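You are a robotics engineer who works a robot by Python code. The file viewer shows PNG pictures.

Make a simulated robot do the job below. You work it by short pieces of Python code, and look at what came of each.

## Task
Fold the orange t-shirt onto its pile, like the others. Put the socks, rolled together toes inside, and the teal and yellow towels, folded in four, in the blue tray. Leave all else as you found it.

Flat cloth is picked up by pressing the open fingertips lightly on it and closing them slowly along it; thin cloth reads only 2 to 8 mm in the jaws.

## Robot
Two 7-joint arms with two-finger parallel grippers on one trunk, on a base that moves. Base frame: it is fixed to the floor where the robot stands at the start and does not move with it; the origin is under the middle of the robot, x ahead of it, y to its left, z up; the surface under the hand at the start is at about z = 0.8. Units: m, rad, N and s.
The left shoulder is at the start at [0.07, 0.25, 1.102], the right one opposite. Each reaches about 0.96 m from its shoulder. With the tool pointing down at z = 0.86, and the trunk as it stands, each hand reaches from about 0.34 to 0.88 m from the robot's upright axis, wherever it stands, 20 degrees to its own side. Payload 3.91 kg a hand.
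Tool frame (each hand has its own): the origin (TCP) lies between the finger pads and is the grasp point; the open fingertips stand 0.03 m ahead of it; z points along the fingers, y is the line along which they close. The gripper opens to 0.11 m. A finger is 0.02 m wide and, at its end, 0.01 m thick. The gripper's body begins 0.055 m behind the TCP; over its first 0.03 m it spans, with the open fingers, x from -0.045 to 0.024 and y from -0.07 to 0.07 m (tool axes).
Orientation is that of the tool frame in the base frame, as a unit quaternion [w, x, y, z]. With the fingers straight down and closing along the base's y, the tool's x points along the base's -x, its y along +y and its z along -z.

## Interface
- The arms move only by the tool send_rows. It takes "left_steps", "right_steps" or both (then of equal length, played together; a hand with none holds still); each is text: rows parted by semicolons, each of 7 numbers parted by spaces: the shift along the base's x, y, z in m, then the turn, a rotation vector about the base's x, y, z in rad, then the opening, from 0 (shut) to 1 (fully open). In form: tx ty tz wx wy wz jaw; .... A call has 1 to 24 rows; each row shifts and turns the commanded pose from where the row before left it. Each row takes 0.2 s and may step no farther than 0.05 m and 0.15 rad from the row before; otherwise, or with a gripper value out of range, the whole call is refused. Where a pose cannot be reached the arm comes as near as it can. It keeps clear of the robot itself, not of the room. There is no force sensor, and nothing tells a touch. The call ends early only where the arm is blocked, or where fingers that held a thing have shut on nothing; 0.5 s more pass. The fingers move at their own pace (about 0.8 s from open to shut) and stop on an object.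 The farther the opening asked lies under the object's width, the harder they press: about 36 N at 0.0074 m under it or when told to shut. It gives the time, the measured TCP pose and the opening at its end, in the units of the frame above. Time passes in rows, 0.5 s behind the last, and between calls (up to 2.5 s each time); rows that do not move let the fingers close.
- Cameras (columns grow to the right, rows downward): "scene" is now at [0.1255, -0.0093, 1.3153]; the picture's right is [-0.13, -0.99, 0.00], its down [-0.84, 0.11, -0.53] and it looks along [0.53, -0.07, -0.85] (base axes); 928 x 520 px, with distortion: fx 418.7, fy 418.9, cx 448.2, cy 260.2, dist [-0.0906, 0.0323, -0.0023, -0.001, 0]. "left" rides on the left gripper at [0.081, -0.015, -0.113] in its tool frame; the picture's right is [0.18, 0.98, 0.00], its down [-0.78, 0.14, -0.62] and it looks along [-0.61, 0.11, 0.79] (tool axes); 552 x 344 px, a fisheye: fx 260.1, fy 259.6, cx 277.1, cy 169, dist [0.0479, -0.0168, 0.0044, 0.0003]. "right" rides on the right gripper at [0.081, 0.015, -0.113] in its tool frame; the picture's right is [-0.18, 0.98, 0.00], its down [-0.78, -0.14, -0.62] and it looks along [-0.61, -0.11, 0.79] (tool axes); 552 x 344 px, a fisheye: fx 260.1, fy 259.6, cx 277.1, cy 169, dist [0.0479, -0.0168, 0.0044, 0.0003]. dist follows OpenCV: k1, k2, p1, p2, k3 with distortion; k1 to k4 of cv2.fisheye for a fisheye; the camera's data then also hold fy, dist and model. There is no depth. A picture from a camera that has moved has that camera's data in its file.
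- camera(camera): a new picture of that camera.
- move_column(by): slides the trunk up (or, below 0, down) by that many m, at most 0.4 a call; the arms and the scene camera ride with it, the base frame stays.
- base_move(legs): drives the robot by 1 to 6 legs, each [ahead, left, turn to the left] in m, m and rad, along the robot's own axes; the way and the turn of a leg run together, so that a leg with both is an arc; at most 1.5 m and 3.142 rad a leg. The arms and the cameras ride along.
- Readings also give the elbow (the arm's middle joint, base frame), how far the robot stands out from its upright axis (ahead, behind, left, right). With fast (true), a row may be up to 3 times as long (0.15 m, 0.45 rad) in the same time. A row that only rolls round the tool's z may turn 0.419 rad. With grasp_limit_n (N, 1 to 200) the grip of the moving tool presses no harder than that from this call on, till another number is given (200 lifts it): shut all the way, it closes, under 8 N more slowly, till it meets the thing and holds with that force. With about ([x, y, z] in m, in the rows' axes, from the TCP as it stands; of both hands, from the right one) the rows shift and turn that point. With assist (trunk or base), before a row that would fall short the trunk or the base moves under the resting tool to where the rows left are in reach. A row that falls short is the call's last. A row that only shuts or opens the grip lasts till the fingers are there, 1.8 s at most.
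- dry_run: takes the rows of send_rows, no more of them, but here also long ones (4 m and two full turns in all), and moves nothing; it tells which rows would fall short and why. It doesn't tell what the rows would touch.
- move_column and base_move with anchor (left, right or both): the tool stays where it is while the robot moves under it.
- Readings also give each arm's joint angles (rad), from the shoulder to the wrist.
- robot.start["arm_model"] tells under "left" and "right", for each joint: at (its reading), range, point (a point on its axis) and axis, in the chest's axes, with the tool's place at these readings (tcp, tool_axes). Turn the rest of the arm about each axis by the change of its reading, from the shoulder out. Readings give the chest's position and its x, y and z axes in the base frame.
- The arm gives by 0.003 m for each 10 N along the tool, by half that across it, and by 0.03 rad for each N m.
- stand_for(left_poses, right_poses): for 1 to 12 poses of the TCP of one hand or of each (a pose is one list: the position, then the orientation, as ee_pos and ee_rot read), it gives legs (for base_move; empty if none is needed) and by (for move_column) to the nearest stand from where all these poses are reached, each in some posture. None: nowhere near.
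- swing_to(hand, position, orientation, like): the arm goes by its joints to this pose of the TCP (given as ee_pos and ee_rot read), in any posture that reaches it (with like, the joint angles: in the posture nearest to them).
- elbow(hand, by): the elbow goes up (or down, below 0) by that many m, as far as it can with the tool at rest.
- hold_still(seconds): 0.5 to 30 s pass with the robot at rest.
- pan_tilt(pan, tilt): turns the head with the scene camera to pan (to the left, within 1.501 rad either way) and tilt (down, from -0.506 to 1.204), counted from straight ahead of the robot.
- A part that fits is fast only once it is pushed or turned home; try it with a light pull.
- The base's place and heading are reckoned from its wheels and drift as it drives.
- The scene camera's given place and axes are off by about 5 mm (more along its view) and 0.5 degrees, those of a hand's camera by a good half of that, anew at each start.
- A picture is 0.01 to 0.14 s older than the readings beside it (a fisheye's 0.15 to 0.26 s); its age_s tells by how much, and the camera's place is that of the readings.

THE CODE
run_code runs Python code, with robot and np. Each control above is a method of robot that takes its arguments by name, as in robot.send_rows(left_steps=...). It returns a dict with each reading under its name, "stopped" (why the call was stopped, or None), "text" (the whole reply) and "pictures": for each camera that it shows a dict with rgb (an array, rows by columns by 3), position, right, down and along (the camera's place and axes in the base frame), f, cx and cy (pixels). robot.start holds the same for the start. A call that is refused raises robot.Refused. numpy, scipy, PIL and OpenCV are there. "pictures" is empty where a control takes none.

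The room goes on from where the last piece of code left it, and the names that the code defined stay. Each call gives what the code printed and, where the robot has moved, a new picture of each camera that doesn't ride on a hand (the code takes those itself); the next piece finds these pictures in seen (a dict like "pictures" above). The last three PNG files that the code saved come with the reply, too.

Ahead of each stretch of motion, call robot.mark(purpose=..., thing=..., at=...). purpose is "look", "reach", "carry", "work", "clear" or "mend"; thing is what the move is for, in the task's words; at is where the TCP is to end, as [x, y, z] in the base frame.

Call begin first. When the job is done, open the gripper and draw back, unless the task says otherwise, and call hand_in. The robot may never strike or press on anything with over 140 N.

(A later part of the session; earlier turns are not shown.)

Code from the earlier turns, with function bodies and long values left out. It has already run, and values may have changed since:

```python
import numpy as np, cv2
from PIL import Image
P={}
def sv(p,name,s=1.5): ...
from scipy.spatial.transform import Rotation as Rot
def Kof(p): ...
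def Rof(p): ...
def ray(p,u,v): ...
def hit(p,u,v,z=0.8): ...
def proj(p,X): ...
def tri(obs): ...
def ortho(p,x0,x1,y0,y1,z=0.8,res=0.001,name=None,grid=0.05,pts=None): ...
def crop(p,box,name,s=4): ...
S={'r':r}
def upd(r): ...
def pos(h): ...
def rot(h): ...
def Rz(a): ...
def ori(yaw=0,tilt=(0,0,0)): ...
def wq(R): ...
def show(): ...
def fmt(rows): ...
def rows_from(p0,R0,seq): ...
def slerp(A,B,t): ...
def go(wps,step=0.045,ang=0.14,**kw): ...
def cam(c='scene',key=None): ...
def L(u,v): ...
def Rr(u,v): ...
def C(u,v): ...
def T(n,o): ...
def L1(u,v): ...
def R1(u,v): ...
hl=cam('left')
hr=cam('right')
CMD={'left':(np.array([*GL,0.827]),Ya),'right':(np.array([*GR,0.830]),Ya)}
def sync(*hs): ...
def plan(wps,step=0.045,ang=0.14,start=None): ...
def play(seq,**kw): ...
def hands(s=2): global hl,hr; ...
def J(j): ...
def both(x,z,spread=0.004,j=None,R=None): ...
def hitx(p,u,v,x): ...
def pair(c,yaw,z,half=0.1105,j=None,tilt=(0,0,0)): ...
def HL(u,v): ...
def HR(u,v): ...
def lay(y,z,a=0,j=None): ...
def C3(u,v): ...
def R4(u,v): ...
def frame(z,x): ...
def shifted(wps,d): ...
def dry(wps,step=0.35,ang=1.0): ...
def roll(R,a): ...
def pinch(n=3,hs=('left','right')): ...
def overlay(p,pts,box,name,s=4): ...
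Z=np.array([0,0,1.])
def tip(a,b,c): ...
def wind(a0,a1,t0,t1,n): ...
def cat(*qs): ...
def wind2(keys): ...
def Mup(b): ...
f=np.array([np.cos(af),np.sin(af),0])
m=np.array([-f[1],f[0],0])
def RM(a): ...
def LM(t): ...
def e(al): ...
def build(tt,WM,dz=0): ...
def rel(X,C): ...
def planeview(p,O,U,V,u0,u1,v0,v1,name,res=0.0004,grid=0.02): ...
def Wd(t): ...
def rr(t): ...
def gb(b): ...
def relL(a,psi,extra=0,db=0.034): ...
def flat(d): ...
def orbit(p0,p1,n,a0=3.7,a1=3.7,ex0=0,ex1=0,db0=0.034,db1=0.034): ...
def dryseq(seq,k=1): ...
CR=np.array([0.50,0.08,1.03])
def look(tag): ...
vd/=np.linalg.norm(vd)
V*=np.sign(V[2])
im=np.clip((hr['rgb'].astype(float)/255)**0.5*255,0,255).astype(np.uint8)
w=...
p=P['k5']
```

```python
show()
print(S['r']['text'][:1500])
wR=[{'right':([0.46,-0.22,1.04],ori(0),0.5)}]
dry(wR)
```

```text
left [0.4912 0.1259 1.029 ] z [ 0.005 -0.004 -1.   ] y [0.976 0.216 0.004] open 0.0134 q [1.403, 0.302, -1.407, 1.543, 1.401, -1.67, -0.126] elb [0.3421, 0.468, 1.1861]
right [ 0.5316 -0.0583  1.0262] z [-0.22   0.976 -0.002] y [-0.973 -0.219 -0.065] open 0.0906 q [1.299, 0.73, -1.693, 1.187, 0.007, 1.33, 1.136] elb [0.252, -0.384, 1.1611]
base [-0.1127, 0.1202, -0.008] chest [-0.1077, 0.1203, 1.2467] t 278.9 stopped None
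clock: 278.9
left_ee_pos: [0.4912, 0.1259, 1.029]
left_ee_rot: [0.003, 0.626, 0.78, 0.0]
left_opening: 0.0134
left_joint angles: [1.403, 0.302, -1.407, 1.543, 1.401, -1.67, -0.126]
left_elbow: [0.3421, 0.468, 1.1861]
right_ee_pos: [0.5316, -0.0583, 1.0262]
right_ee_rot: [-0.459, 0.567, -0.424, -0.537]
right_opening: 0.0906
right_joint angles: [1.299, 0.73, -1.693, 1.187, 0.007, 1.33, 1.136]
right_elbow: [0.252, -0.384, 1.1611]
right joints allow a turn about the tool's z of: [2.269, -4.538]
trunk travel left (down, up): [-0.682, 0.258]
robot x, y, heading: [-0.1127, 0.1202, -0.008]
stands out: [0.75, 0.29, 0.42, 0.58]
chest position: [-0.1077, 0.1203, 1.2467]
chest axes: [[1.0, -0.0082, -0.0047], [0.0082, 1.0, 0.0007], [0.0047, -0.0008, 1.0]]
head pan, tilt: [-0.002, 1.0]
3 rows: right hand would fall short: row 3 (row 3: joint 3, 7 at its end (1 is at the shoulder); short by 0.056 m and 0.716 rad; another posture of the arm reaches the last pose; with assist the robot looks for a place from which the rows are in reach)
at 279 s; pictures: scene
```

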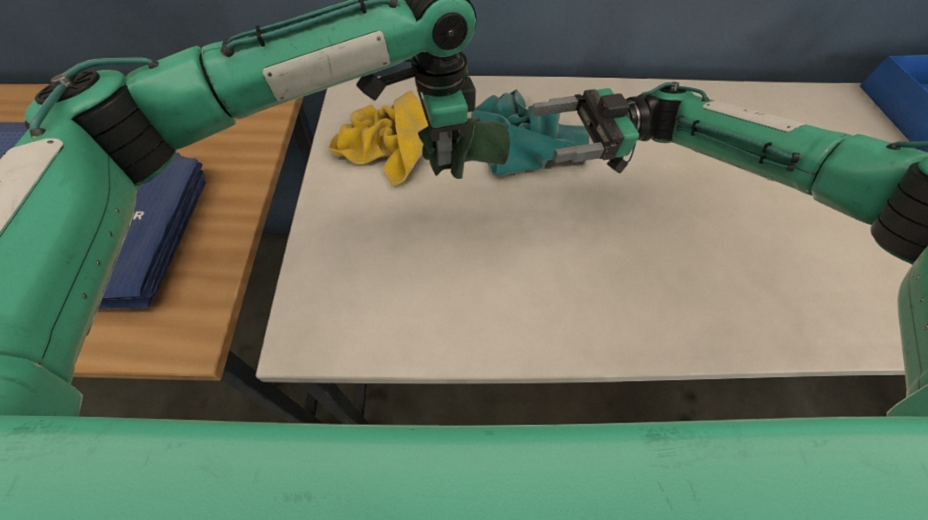

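```python
p0=CMD['right'][0]; p1=np.array([0.42,-0.24,1.04])
wR=[]
for t in np.linspace(0,1,21)[1:]:
    R=Rot.from_rotvec(-f*np.pi/2*t)*RM(3.08-2.6*t)
    s=1-(1-t)**1.5
    wR.append({'right':(p0+(p1-p0)*s,R,0.82-0.32*t),'n':1})
print(np.round(R.as_matrix(),2), [(wR[i]['right'][1]*wR[i-1]['right'][1].inv()).magnitude().round(3) for i in (1,10,19)])
dry(wR)
```

```text
Traceback (most recent call last):
  File "code87", line 8, in <module>
    print(np.round(R.as_matrix(),2), [(wR[i]['right'][1]*wR[i-1]['right'][1].inv()).magnitude().round(3) for i in (1,10,19)])
                                      ^^^^^^^^^^^^^^^^^^^^^^^^^^^^^^^^^^^^^^^^^^^^^^^^^^^^^^^^^^^^^^^
AttributeError: 'float' object has no attribute 'round'
at 279 s; pictures: none, as the robot has not moved
```

```python
wR=[]
for t in np.linspace(0,1,23)[1:]:
    R=Rot.from_rotvec(-f*np.pi/2*t)*RM(3.08-2.6*t)
    s=1-(1-t)**1.5
    wR.append({'right':(p0+(p1-p0)*s,R,0.82-0.32*t),'n':1})
print(np.round(R.as_matrix(),2), [round((wR[i]['right'][1]*wR[i-1]['right'][1].inv()).magnitude(),3) for i in (1,10,19)])
dry(wR)
```

```text
[[ 0.26  0.97  0.  ]
 [ 0.97 -0.26  0.  ]
 [ 0.   -0.   -1.  ]] [0.138, 0.138, 0.138]
22 rows: every row is in reach
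at 279 s; pictures: scene
```

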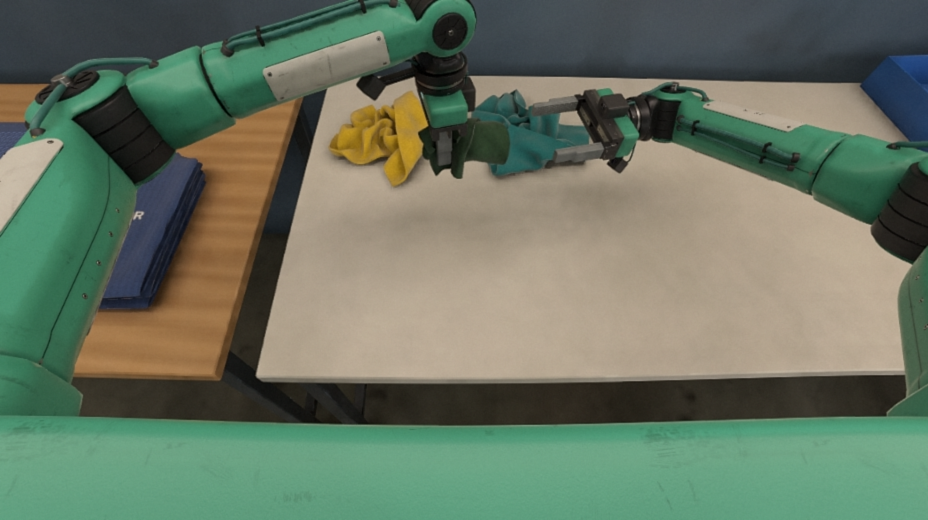

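```python
robot.mark(purpose='clear',thing='socks',at=list(p1))
go(wR); show()
p=cam('scene','tw0'); P['tw0l']=cam('left'); P['tw0r']=cam('right'); hands()
crop(p,(310,70,610,200),'c1',5)
```

```text
right rows 22 at [ 0.4213 -0.2412  1.0385] err [ 0.0013 -0.0012 -0.0015] rot err 0.010 open 0.0555
left [0.4911 0.1256 1.0291] z [ 0.005 -0.004 -1.   ] y [0.976 0.216 0.004] open 0.0134 q [1.401, 0.302, -1.41, 1.541, 1.398, -1.667, -0.129] elb [0.3421, 0.4681, 1.187]
right [ 0.4213 -0.2412  1.0385] z [-0.007  0.002 -1.   ] y [ 0.968 -0.251 -0.007] open 0.0555 q [1.691, 1.126, -1.768, 1.915, -1.55, 1.471, -0.541] elb [0.141, -0.4831, 1.2681]
base [-0.1127, 0.1202, -0.008] chest [-0.1085, 0.1198, 1.2491] t 283.8 stopped None
at 284 s; pictures: scene, hands.png, c1.png
```

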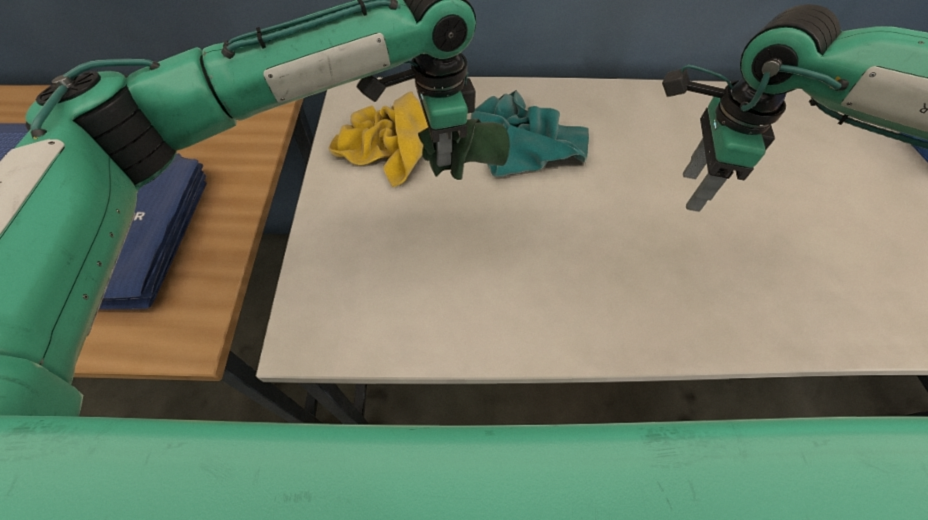

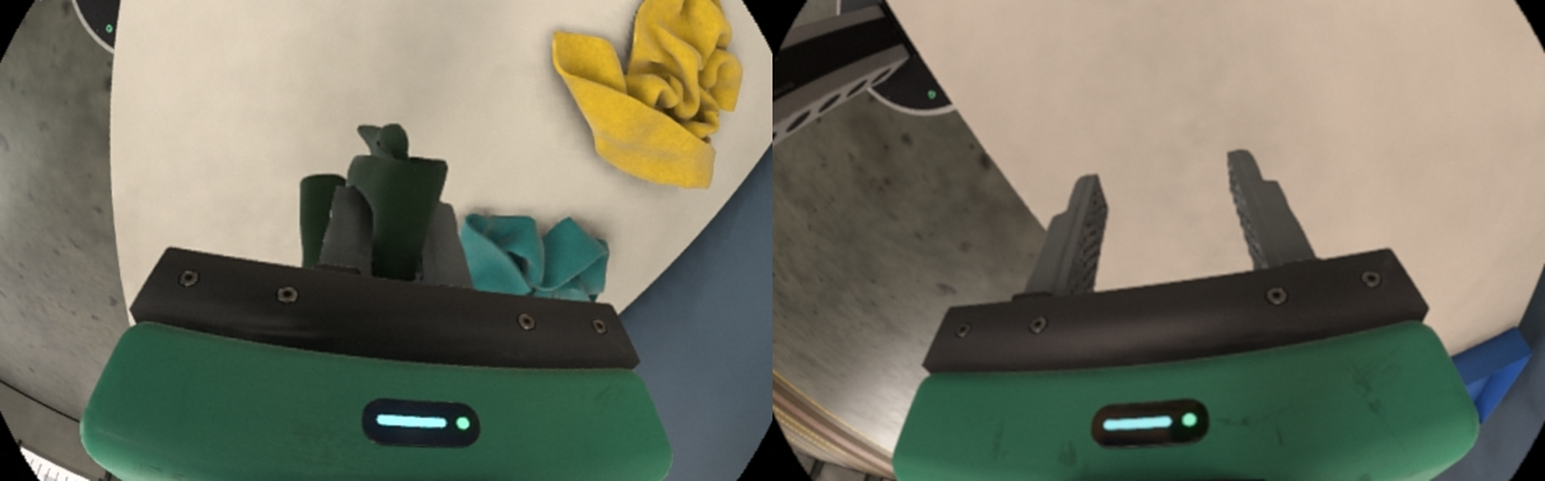

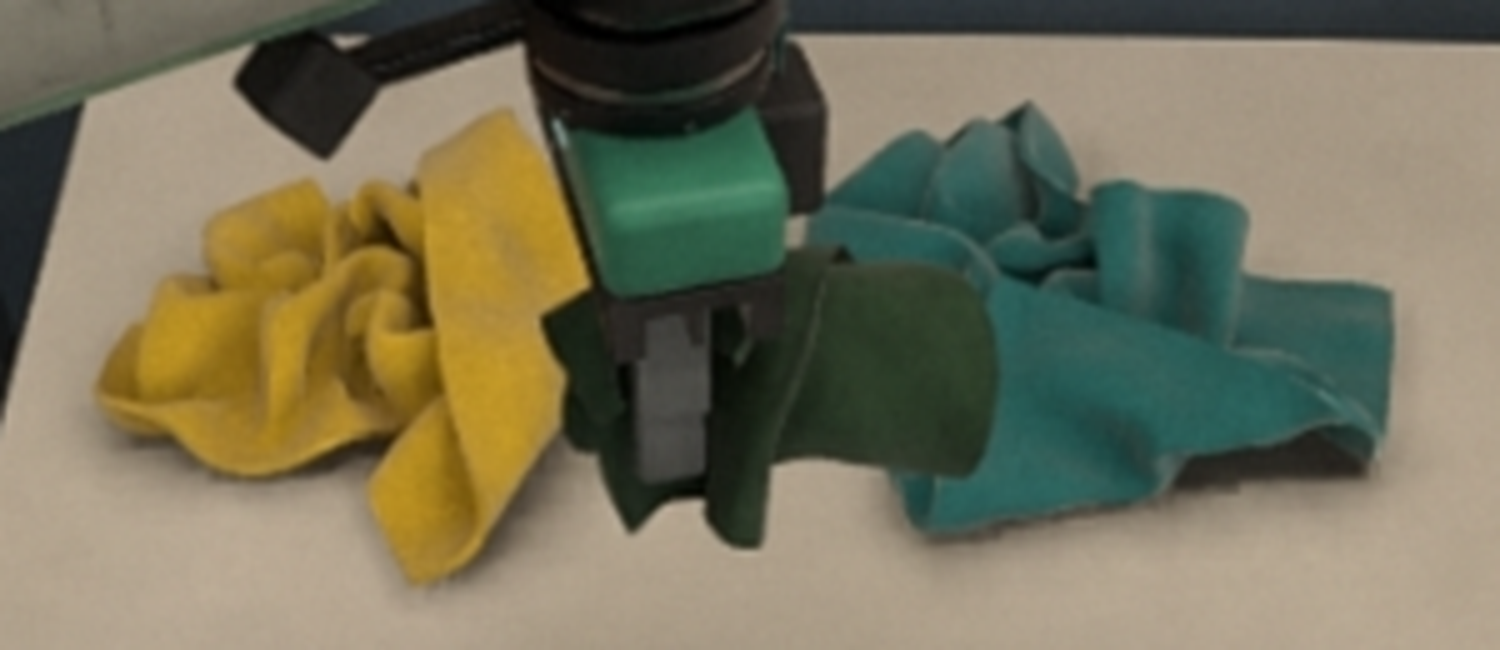

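```python
def pose(p,R):
    q=R.as_quat(); return [*map(float,p),float(q[3]),*map(float,q[:3])]
Rp=ori(-np.pi/2,(0,-0.45,0)); print(Rp.as_matrix()[:,2])
for y in (-1.12,):
  print(robot.stand_for(left_poses=[pose([0.87,y,0.845],Rp),pose([0.84,y,1.0],Rp)])['text'])
print(list(P))
```

```text
[ 0.43496553  0.         -0.9004471 ]
legs: [[0.3, -1.05, 0.0], [0.0, 0.0, -0.524]]
by: 0.0
['s0', 'L', 'R', 'hl0', 'hr0', 's1', 'hl1', 'hr1', 'hl2', 'hr2', 's2', 's3', 's4', 'hr4', 's5', 's_now', 'k1', 'k2', 'k3', 'k4', 'k5', 'tw0', 'tw0l', 'tw0r']
at 284 s; pictures: scene
```

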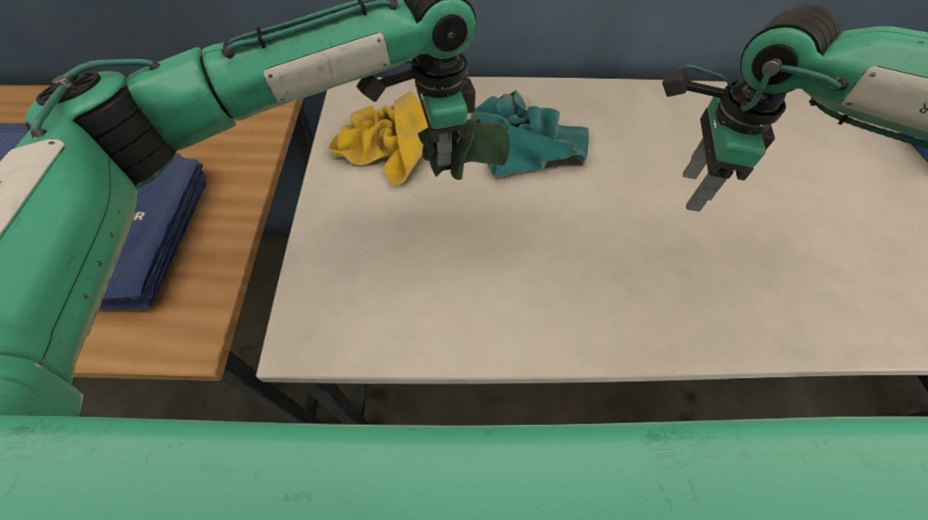

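```python
ims=[P[k]['rgb'] for k in ('s0','s1','s3','s5')]
print([P[k]['position'] for k in ('s0','s1','s3','s5')])
Image.fromarray(np.vstack([np.hstack(ims[:2]),np.hstack(ims[2:])])).save('old.png')
B=np.array([-0.1127,0.1202,0])
for bx,by,dz,tl in [(-0.04,-1.25,0,0.45),(-0.04,-1.25,0.1,0.45),(0.0,-1.25,0.0,0.45),(0.0,-1.25,0.15,0.45),(-0.04,-1.25,0.0,0.7)]:
    d=B-np.array([bx,by,0])+dz*Z; Rp=ori(-np.pi/2,(0,-tl,0))
    print(bx,by,dz,tl,end=' '); dry([{'left':(np.array([0.84,-1.12,0.98])+d,Rp,None)},{'left':(np.array([0.88,-1.12,0.845])+d,Rp,None)}])
```

```text
[array([ 0.1255, -0.0093,  1.3153]), array([ 0.0612, -0.6587,  1.4654]), array([-8.0000e-04, -1.2465e+00,  1.4650e+00]), array([0.014 , 0.1228, 1.4617])]
-0.04 -1.25 0 0.45 2 rows: left hand would fall short: row 2 (row 2: the arm is stretched; short by 0.07 m and 0.0 rad; no clear posture reaches the last pose from here; it does with the base 0.1 m ahead and 0.0 to the left; with assist the robot looks for a place from which the rows are in reach)
-0.04 -1.25 0.1 0.45 2 rows: left hand would fall short: row 2 (row 2: the arm is stretched; short by 0.034 m and 0.0 rad; no clear posture reaches the last pose from here; it does with the base 0.1 m ahead and 0.0 to the left; with assist the robot looks for a place from which the rows are in reach)
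0.0 -1.25 0.0 0.45 2 rows: every row is in reach
0.0 -1.25 0.15 0.45 2 rows: every row is in reach
-0.04 -1.25 0.0 0.7 2 rows: left hand would fall short: row 2 (row 2: the arm is stretched; short by 0.011 m and 0.0 rad; the last pose is in reach with the trunk moved by -0.05 m; with assist the robot looks for a place from which the rows are in reach)
at 284 s; pictures: scene, old.png
```

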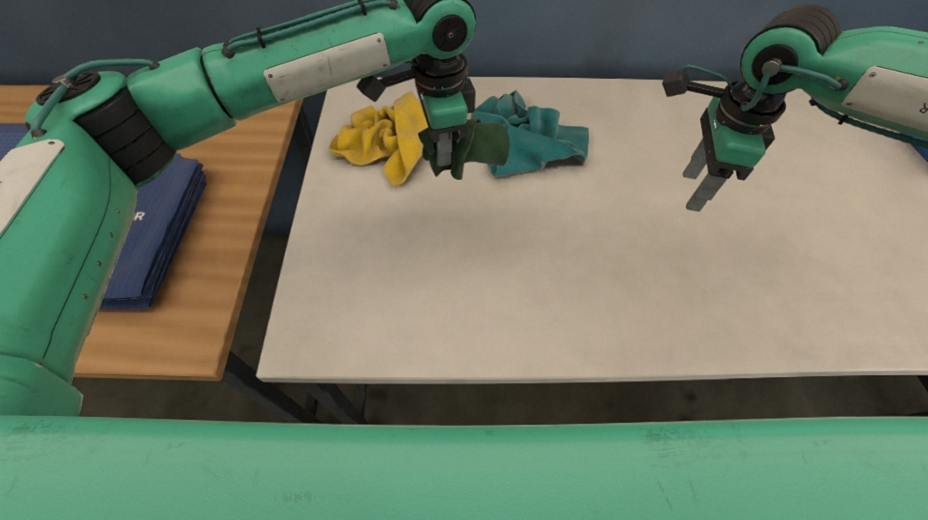

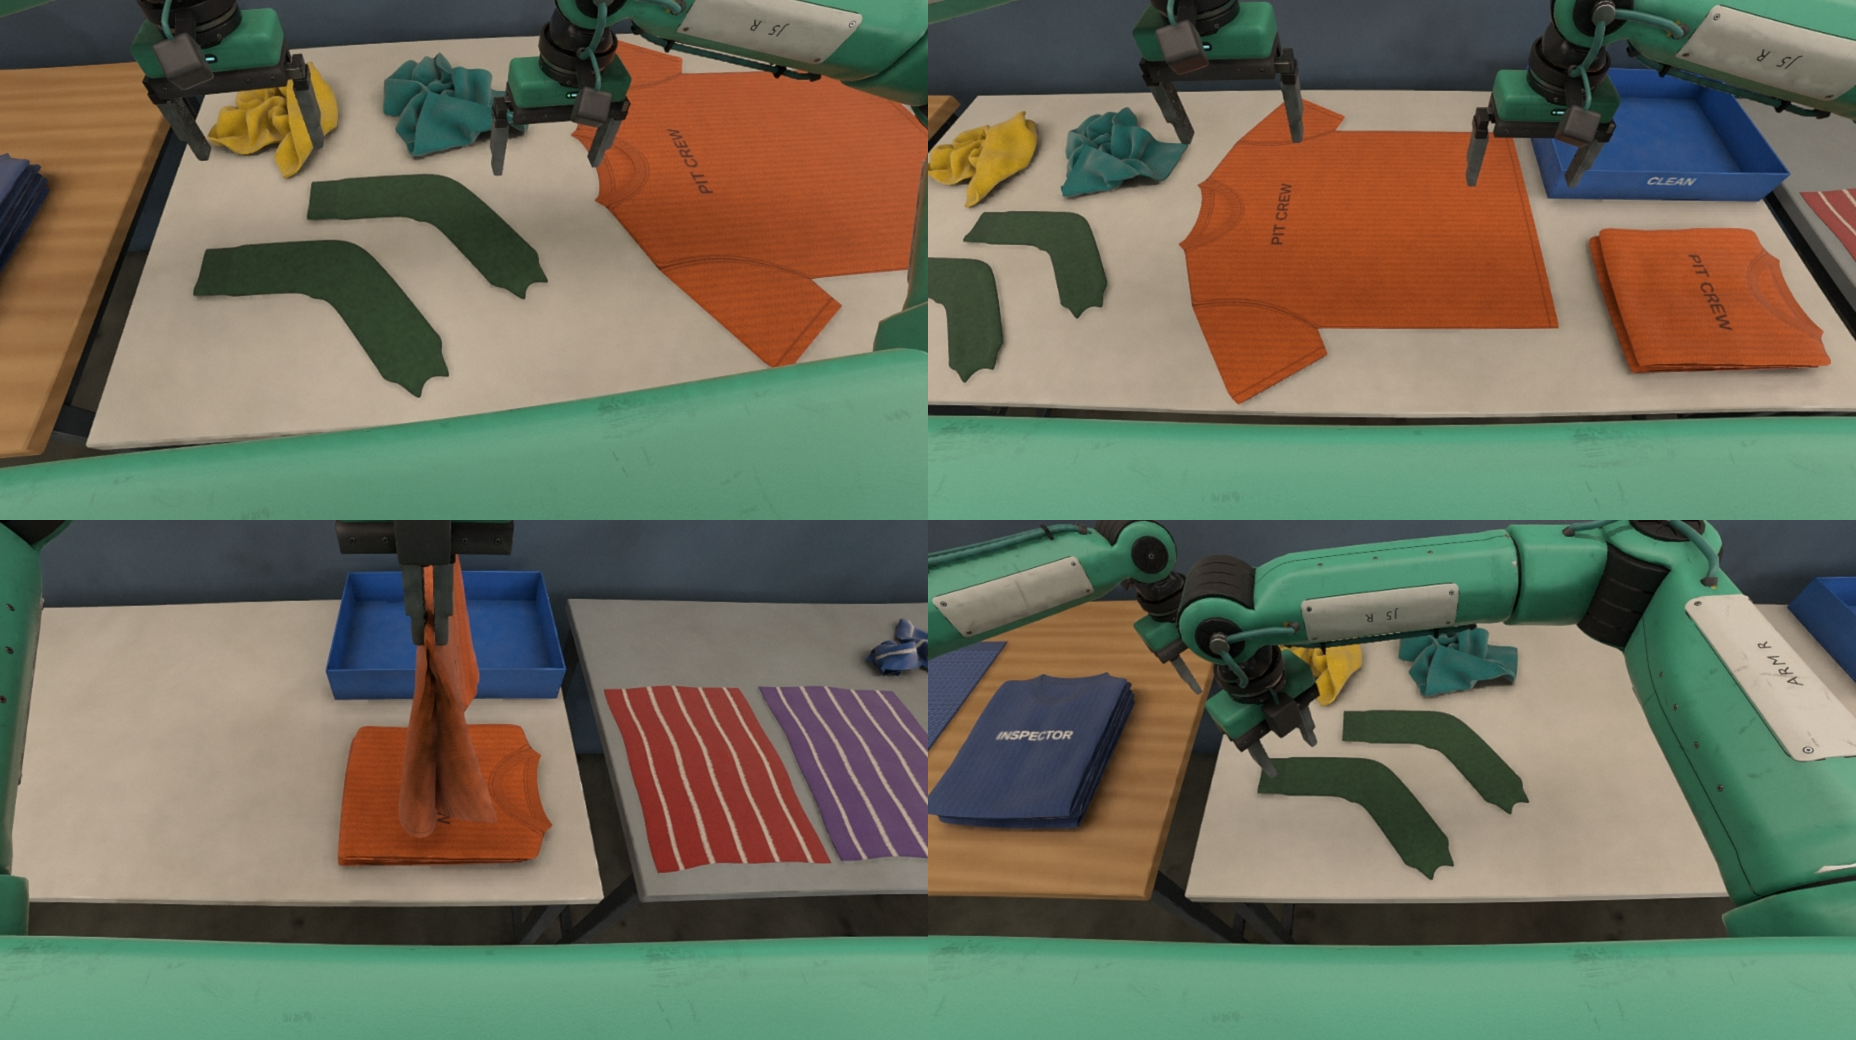

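```python
def drive(x,y,h=None):
    bx,by,bh=S['r']['robot x, y, heading']; d=np.array([x-bx,y-by]); c,s=np.cos(bh),np.sin(bh)
    r=upd(robot.base_move(legs=[[float(c*d[0]+s*d[1]),float(-s*d[0]+c*d[1]),0.0 if h is None else float(h-bh)]])); sync(); show()
    if r['stopped']: print(r['text'])
robot.mark(purpose='carry',thing='socks',at=[0.60,-1.16,1.03])
drive(0.0,-1.17)
p=cam('scene','tr0'); P['tr0l']=cam('left'); P['tr0r']=cam('right'); hands()
```

```text
left [ 0.5958 -1.1539  1.0293] z [ 0.005 -0.004 -1.   ] y [0.976 0.218 0.004] open 0.0134 q [1.401, 0.302, -1.408, 1.541, 1.398, -1.667, -0.127] elb [0.4469, -0.8118, 1.1871]
right [ 0.5264 -1.5213  1.0386] z [ 0.     0.003 -1.   ] y [ 0.967 -0.254 -0.   ] open 0.0555 q [1.691, 1.131, -1.768, 1.918, -1.553, 1.468, -0.538] elb [0.2441, -1.7638, 1.268]
base [-0.0059, -1.1555, -0.007] chest [-0.0035, -1.1602, 1.2489] t 291.3 stopped None
at 291 s; pictures: scene, hands.png
```

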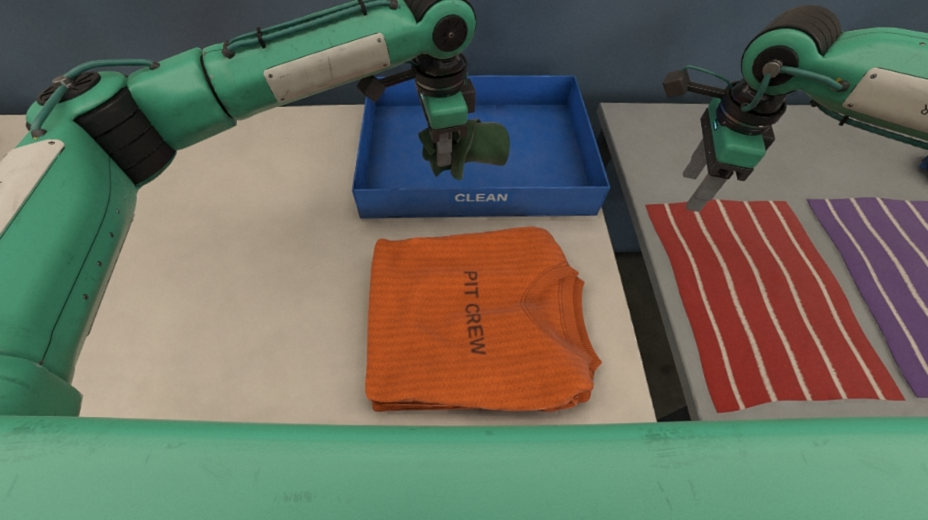

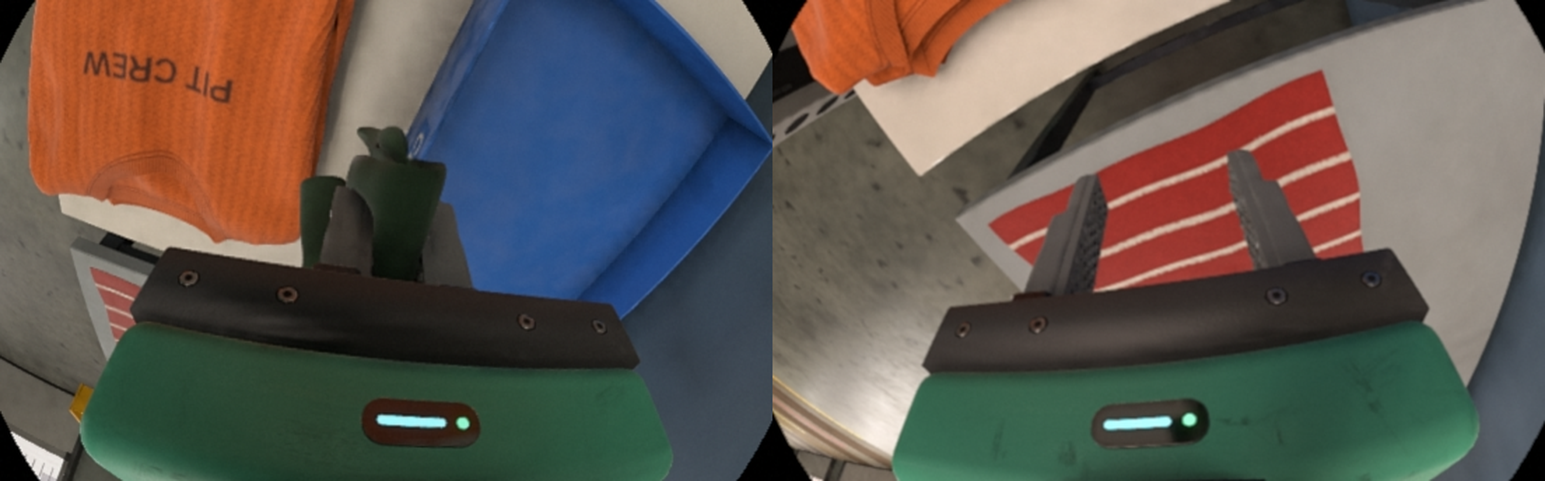

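```python
p=P['tr0']; l=P['tr0l']
print('near bottom',hit(p,360,218,0.8),hit(p,597,215,0.8))
for z in (0.88,0.89,0.90): print(z,[np.round(hit(p,u,v,z),3) for u,v in [(353,189),(610,186),(574,76)]])
T('far-left rim',[(l,772/1.4,139/1.4),(p,368,78)])
print('floor far-left',hit(l,726/1.4,116/1.4,0.803),'floor near-left',hit(l,506/1.4,3/1.4,0.803), 'far right floor',hit(p,567,105,0.803))
ortho(p,0.2,1.05,-1.6,-0.9,0.89,0.001,'o1'); ortho(l,0.2,1.05,-1.6,-0.9,0.803,0.001,'o2')
```

```text
near bottom [ 0.64309219 -0.98746066  0.8       ] [ 0.64678898 -1.46905758  0.8       ]
0.88 [array([ 0.649, -0.988,  0.88 ]), array([ 0.653, -1.472,  0.88 ]), array([ 1.002, -1.466,  0.88 ])]
0.89 [array([ 0.64 , -0.991,  0.89 ]), array([ 0.644, -1.466,  0.89 ]), array([ 0.987, -1.461,  0.89 ])]
0.9 [array([ 0.63 , -0.994,  0.9  ]), array([ 0.635, -1.461,  0.9  ]), array([ 0.972, -1.456,  0.9  ])]
far-left rim [ 1.082  -0.9602  0.8191] [0.004 0.004]
floor far-left [ 0.98054868 -0.98795437  0.803     ] floor near-left [ 0.66280523 -1.04354935  0.803     ] far right floor [ 0.99503293 -1.46553745  0.803     ]
at 291 s; pictures: o1.png, o2.png
```

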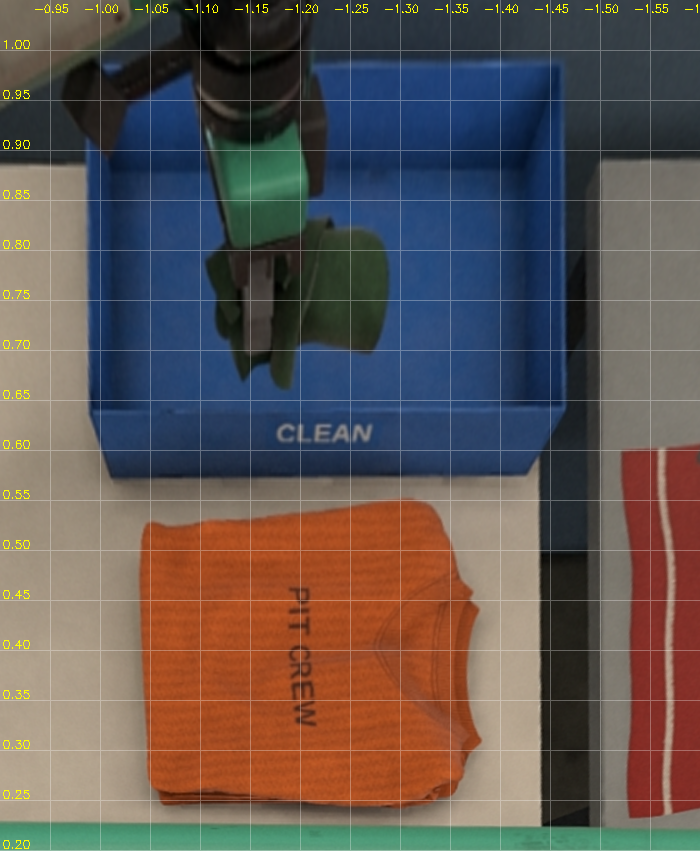

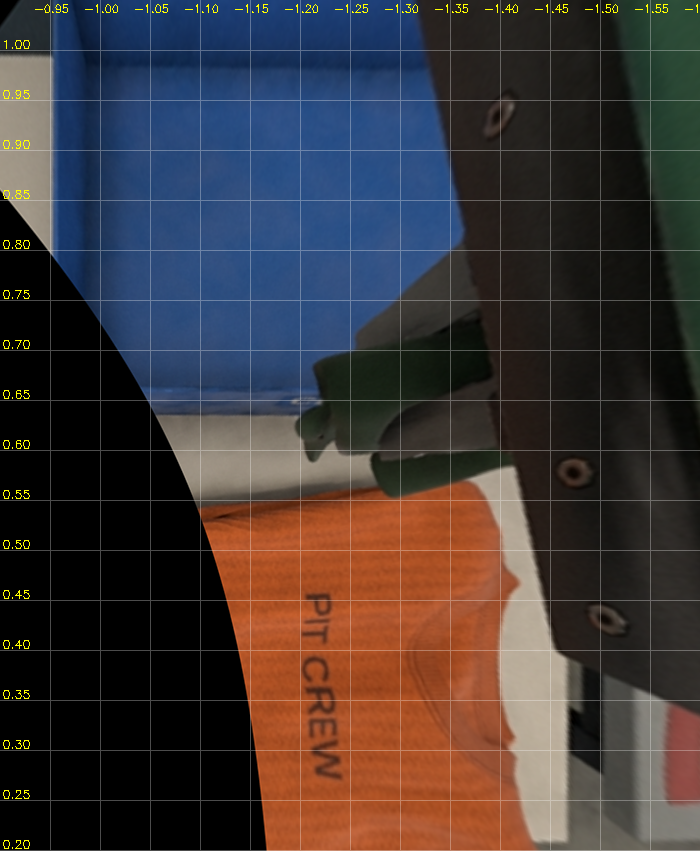

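```python
Rp=ori(-np.pi/2,(0,-0.62,0))
w=[{'left':([0.80,-1.11,0.99],slerp(CMD['left'][1],Rp,0.75) if False else ori(-np.pi/2+0.05,(0,-0.48,0)),None)},
   {'left':([0.905,-1.09,0.92],Rp,None)},{'left':([0.915,-1.09,0.875],Rp,None),'step':0.025},{'left':([0.90,-1.09,0.845],Rp,None),'step':0.012}]
dry(w)
```

```text
7 rows: left hand would fall short: row 3, 4, 5, 6, 7 (row 3: the arm is stretched; short by 0.023 m and 0.0 rad; the last pose is in reach with the trunk moved by -0.1 m; with assist the robot looks for a place from which the rows are in reach)
at 291 s; pictures: scene
```

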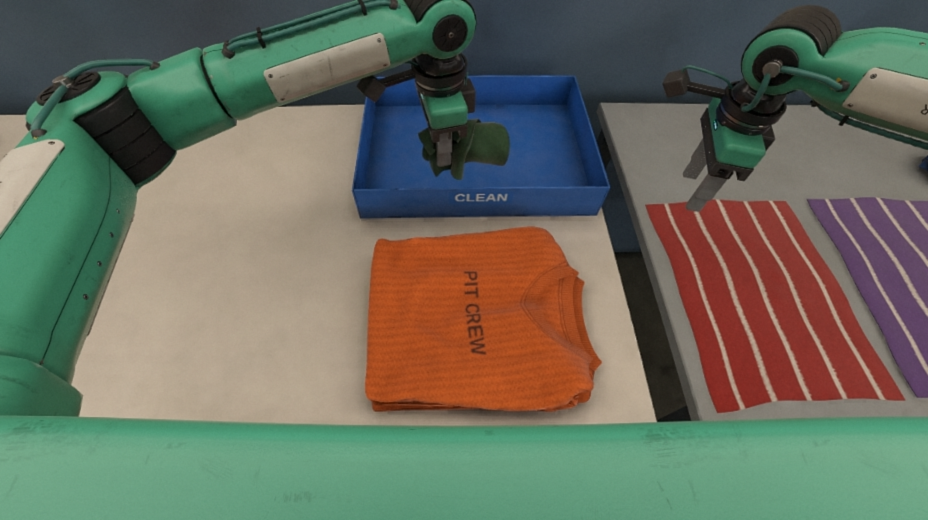

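```python
Rp=ori(0,(0.55,0,0)); print(np.round(Rp.as_matrix(),2))
w=[{'left':([0.735,-1.06,0.955],ori(-0.1,(0.5,0,0)),None)},
   {'left':([0.745,-1.042,0.88],Rp,None),'step':0.03},{'left':([0.745,-1.06,0.845],Rp,None),'step':0.012}]
dry(w)
r=robot.dry_run(left_steps=fmt(rows_from(*CMD['left'],plan(w)['left']))); print(r['text'][:300])
```

```text
[[-1.    0.    0.  ]
 [ 0.    0.85  0.52]
 [ 0.    0.52 -0.85]]
9 rows: every row is in reach
every row is in reach
at 291 s; pictures: scene
```

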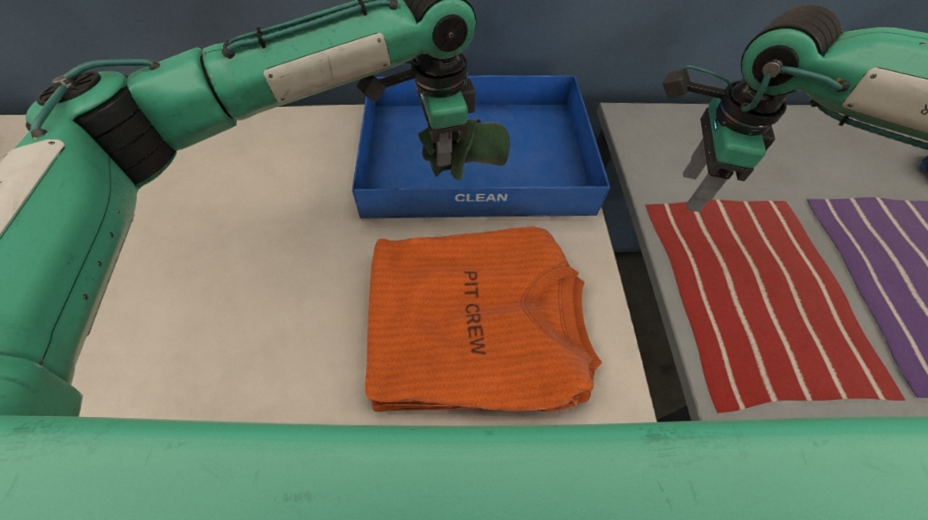

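```python
robot.mark(purpose='carry',thing='socks',at=[0.745,-1.06,0.845])
go(w); p=cam('scene','tr1'); hands(); crop(p,(330,50,560,230),'c1',5)
```

```text
left rows 17 at [ 0.7444 -1.0592  0.845 ] err [-0.0006  0.0008  0.    ] rot err 0.005 open 0.0131
at 296 s; pictures: scene, hands.png, c1.png
```

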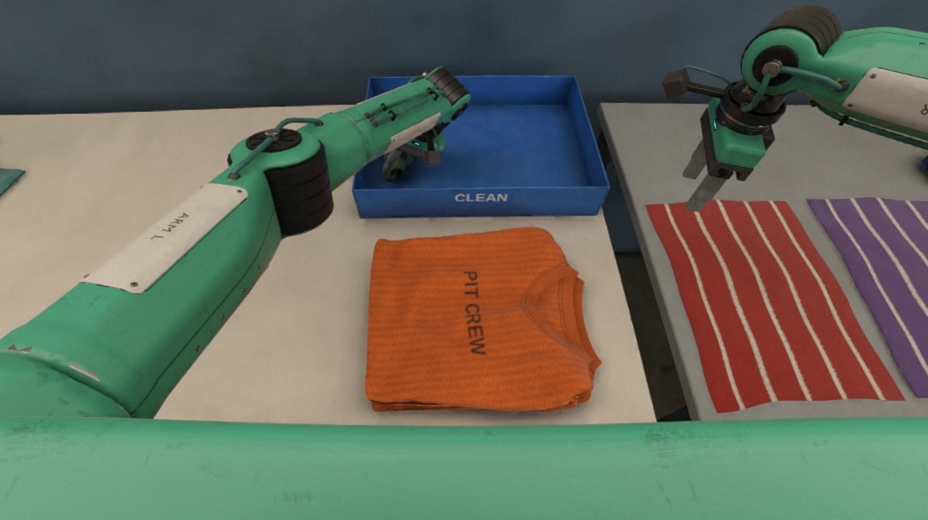

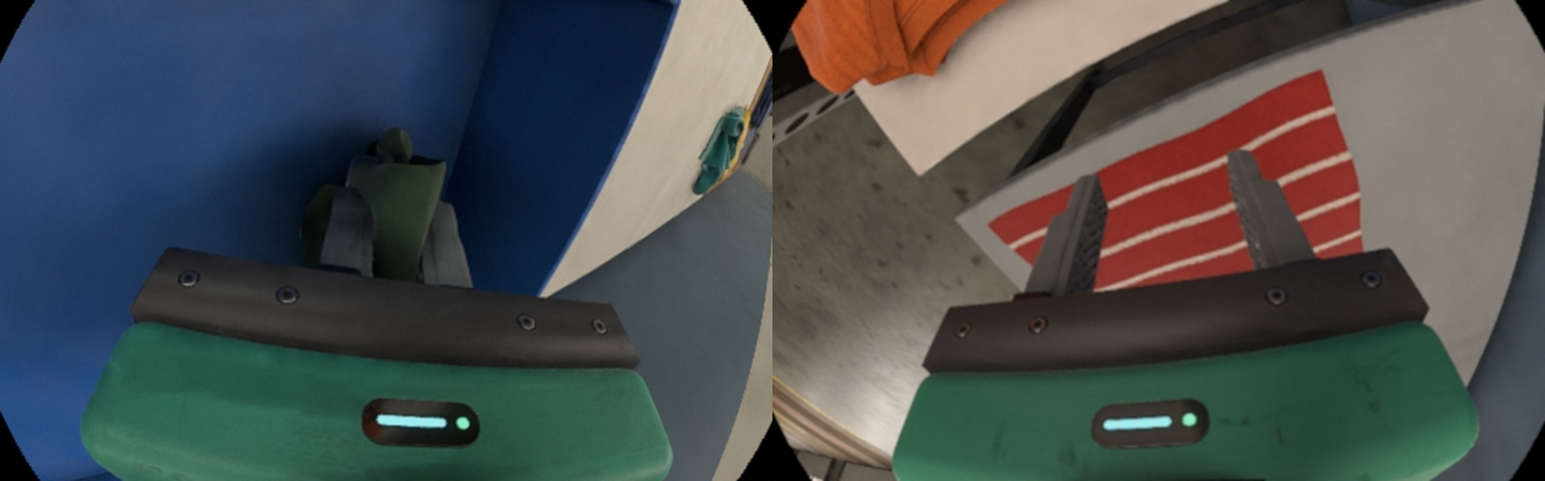

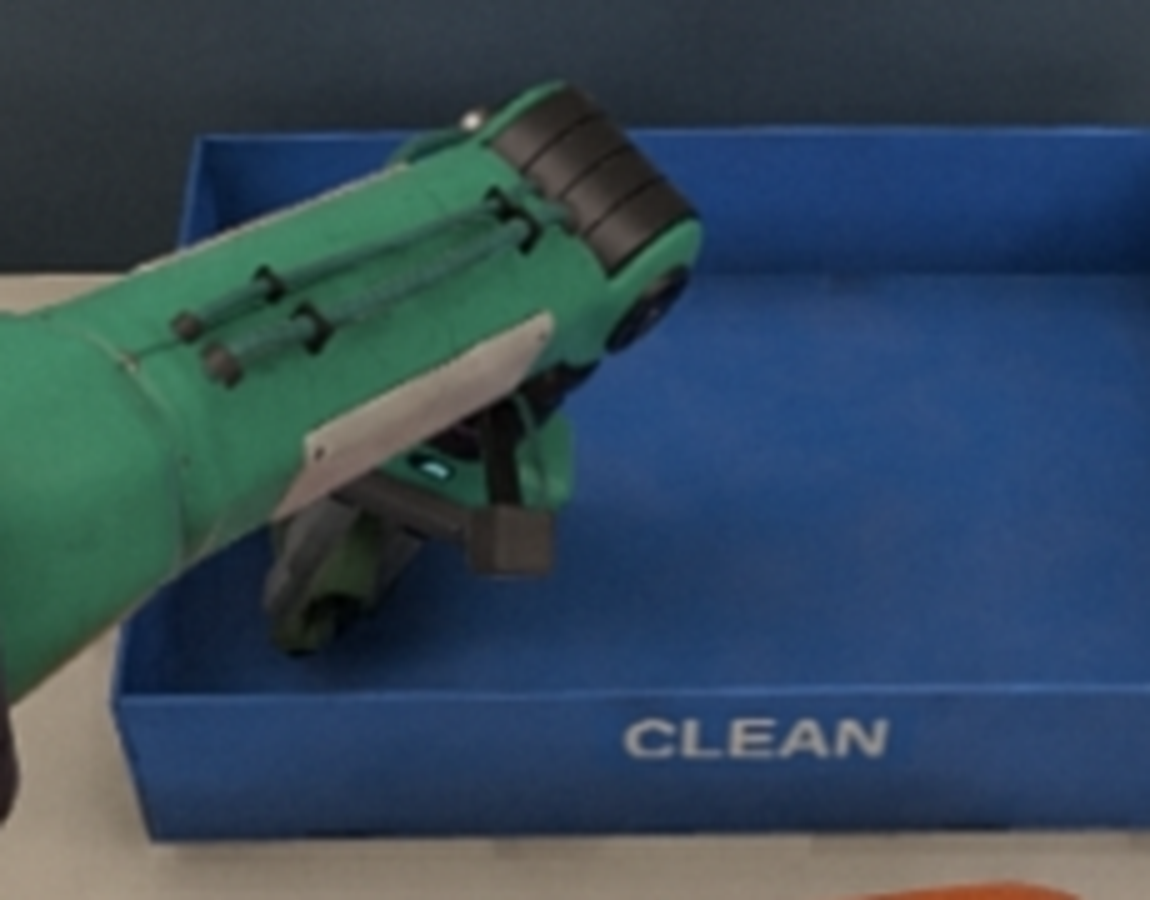

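```python
robot.mark(purpose='clear',thing='socks',at=[0.66,-1.10,1.0])
go([{'left':([0.745,-1.06,0.846],Rp,0.3),'n':2},{'left':([0.745,-1.061,0.853],Rp,0.58),'n':3}],grasp_limit_n=200)
hands(); Image.open('hands.png').save('h0.png')
go([{'left':([0.738,-1.085,0.88],Rp,None),'n':3},{'left':([0.725,-1.10,0.93],ori(0,(0.42,0,0)),None),'n':2}])
p=cam('scene','tr2'); hands(); crop(p,(330,50,560,230),'c1',5)
```

```text
left rows 5 at [ 0.7449 -1.06    0.8534] err [-0.0001  0.001   0.0004] rot err 0.003 open 0.0632
left rows 5 at [ 0.7251 -1.0995  0.9296] err [ 0.0001  0.0005 -0.0004] rot err 0.006 open 0.0634
at 306 s; pictures: scene, h0.png, hands.png, c1.png
```

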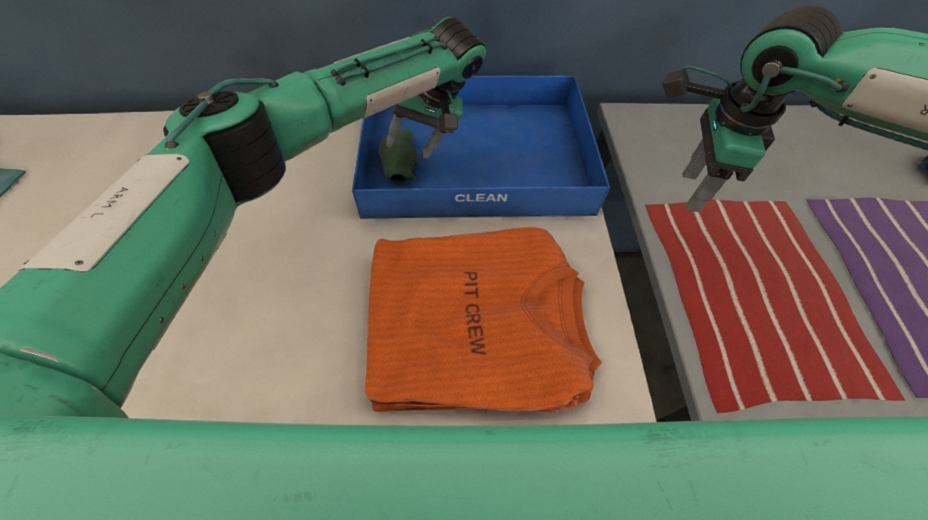

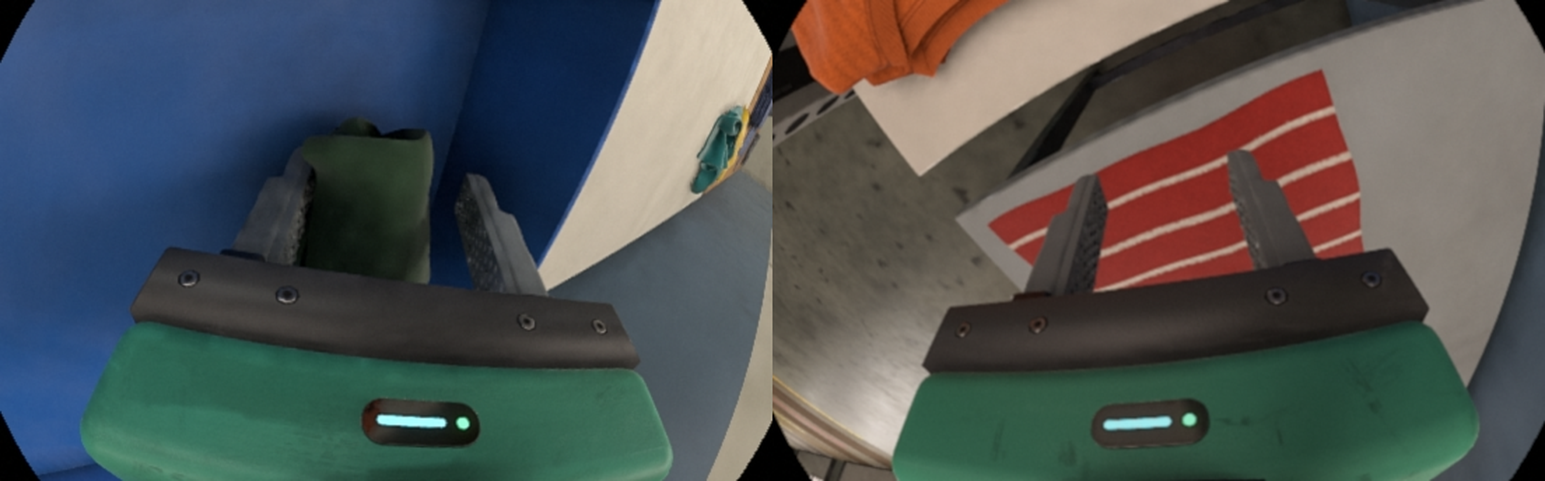

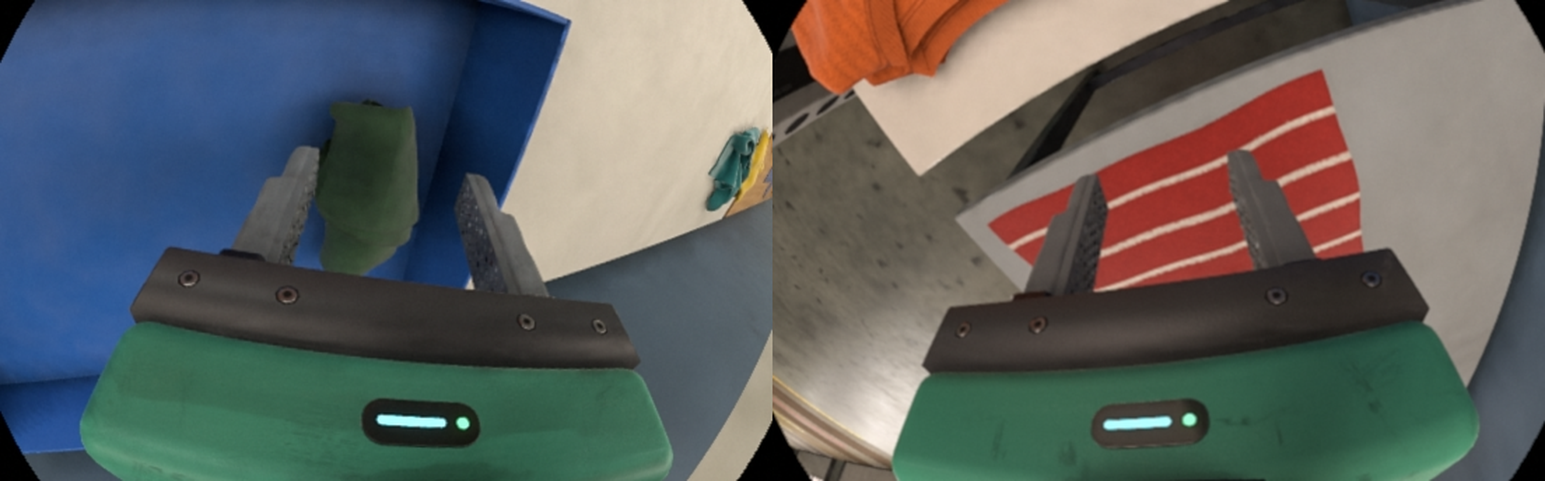

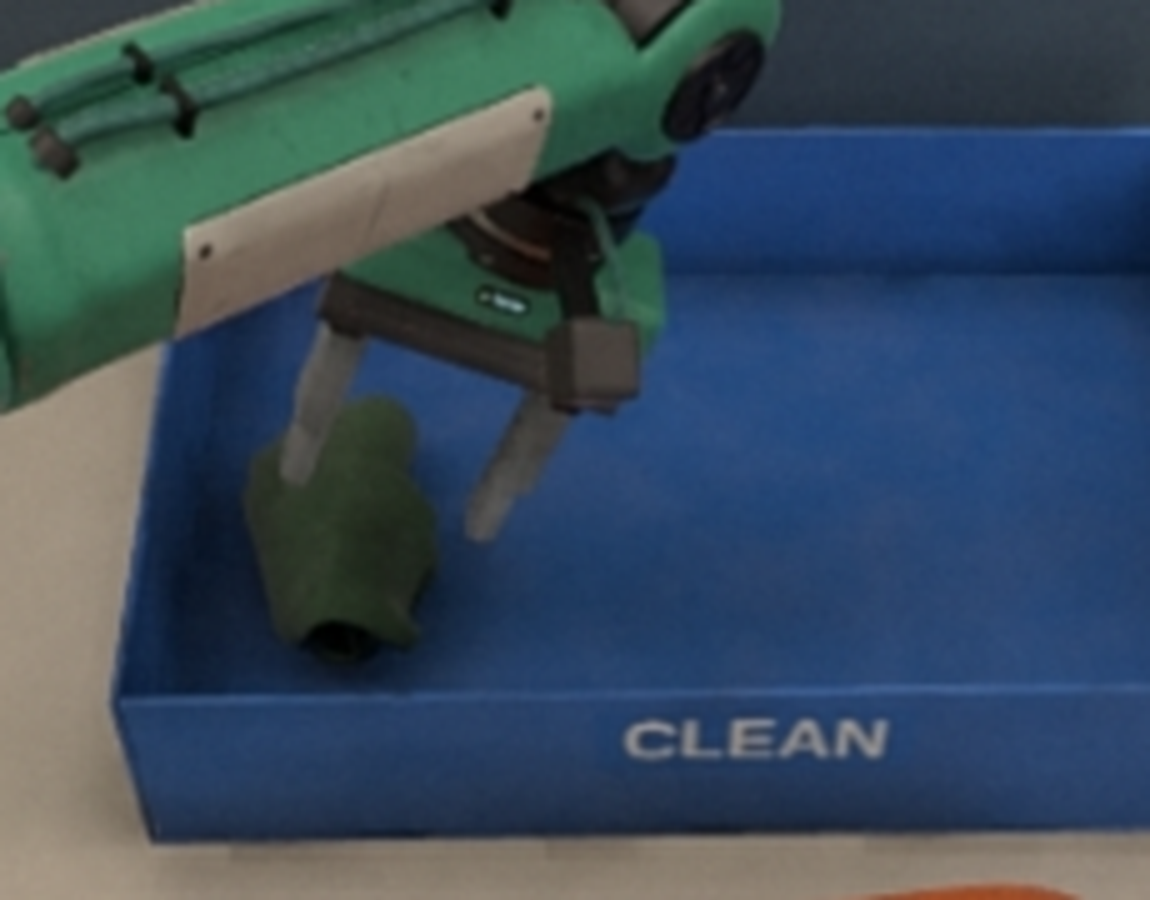

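```python
def bright(p,box,name,s=5,g=0.55):
    im=np.clip((p['rgb'].astype(float)/255)**g*255,0,255).astype(np.uint8)
    im=Image.fromarray(im).crop(box); im.resize((int(im.width*s),int(im.height*s)),Image.LANCZOS).save(name+'.png')
P['sock_l']=hl
bright(hl,(190,50,350,220),'c2',6); bright(P['tr2'],(365,115,440,195),'c1',11)
ortho(hl,0.62,0.95,-1.2,-0.95,0.83,0.0005,'o1',0.02)
```

```text
at 306 s; pictures: c2.png, c1.png, o1.png
```

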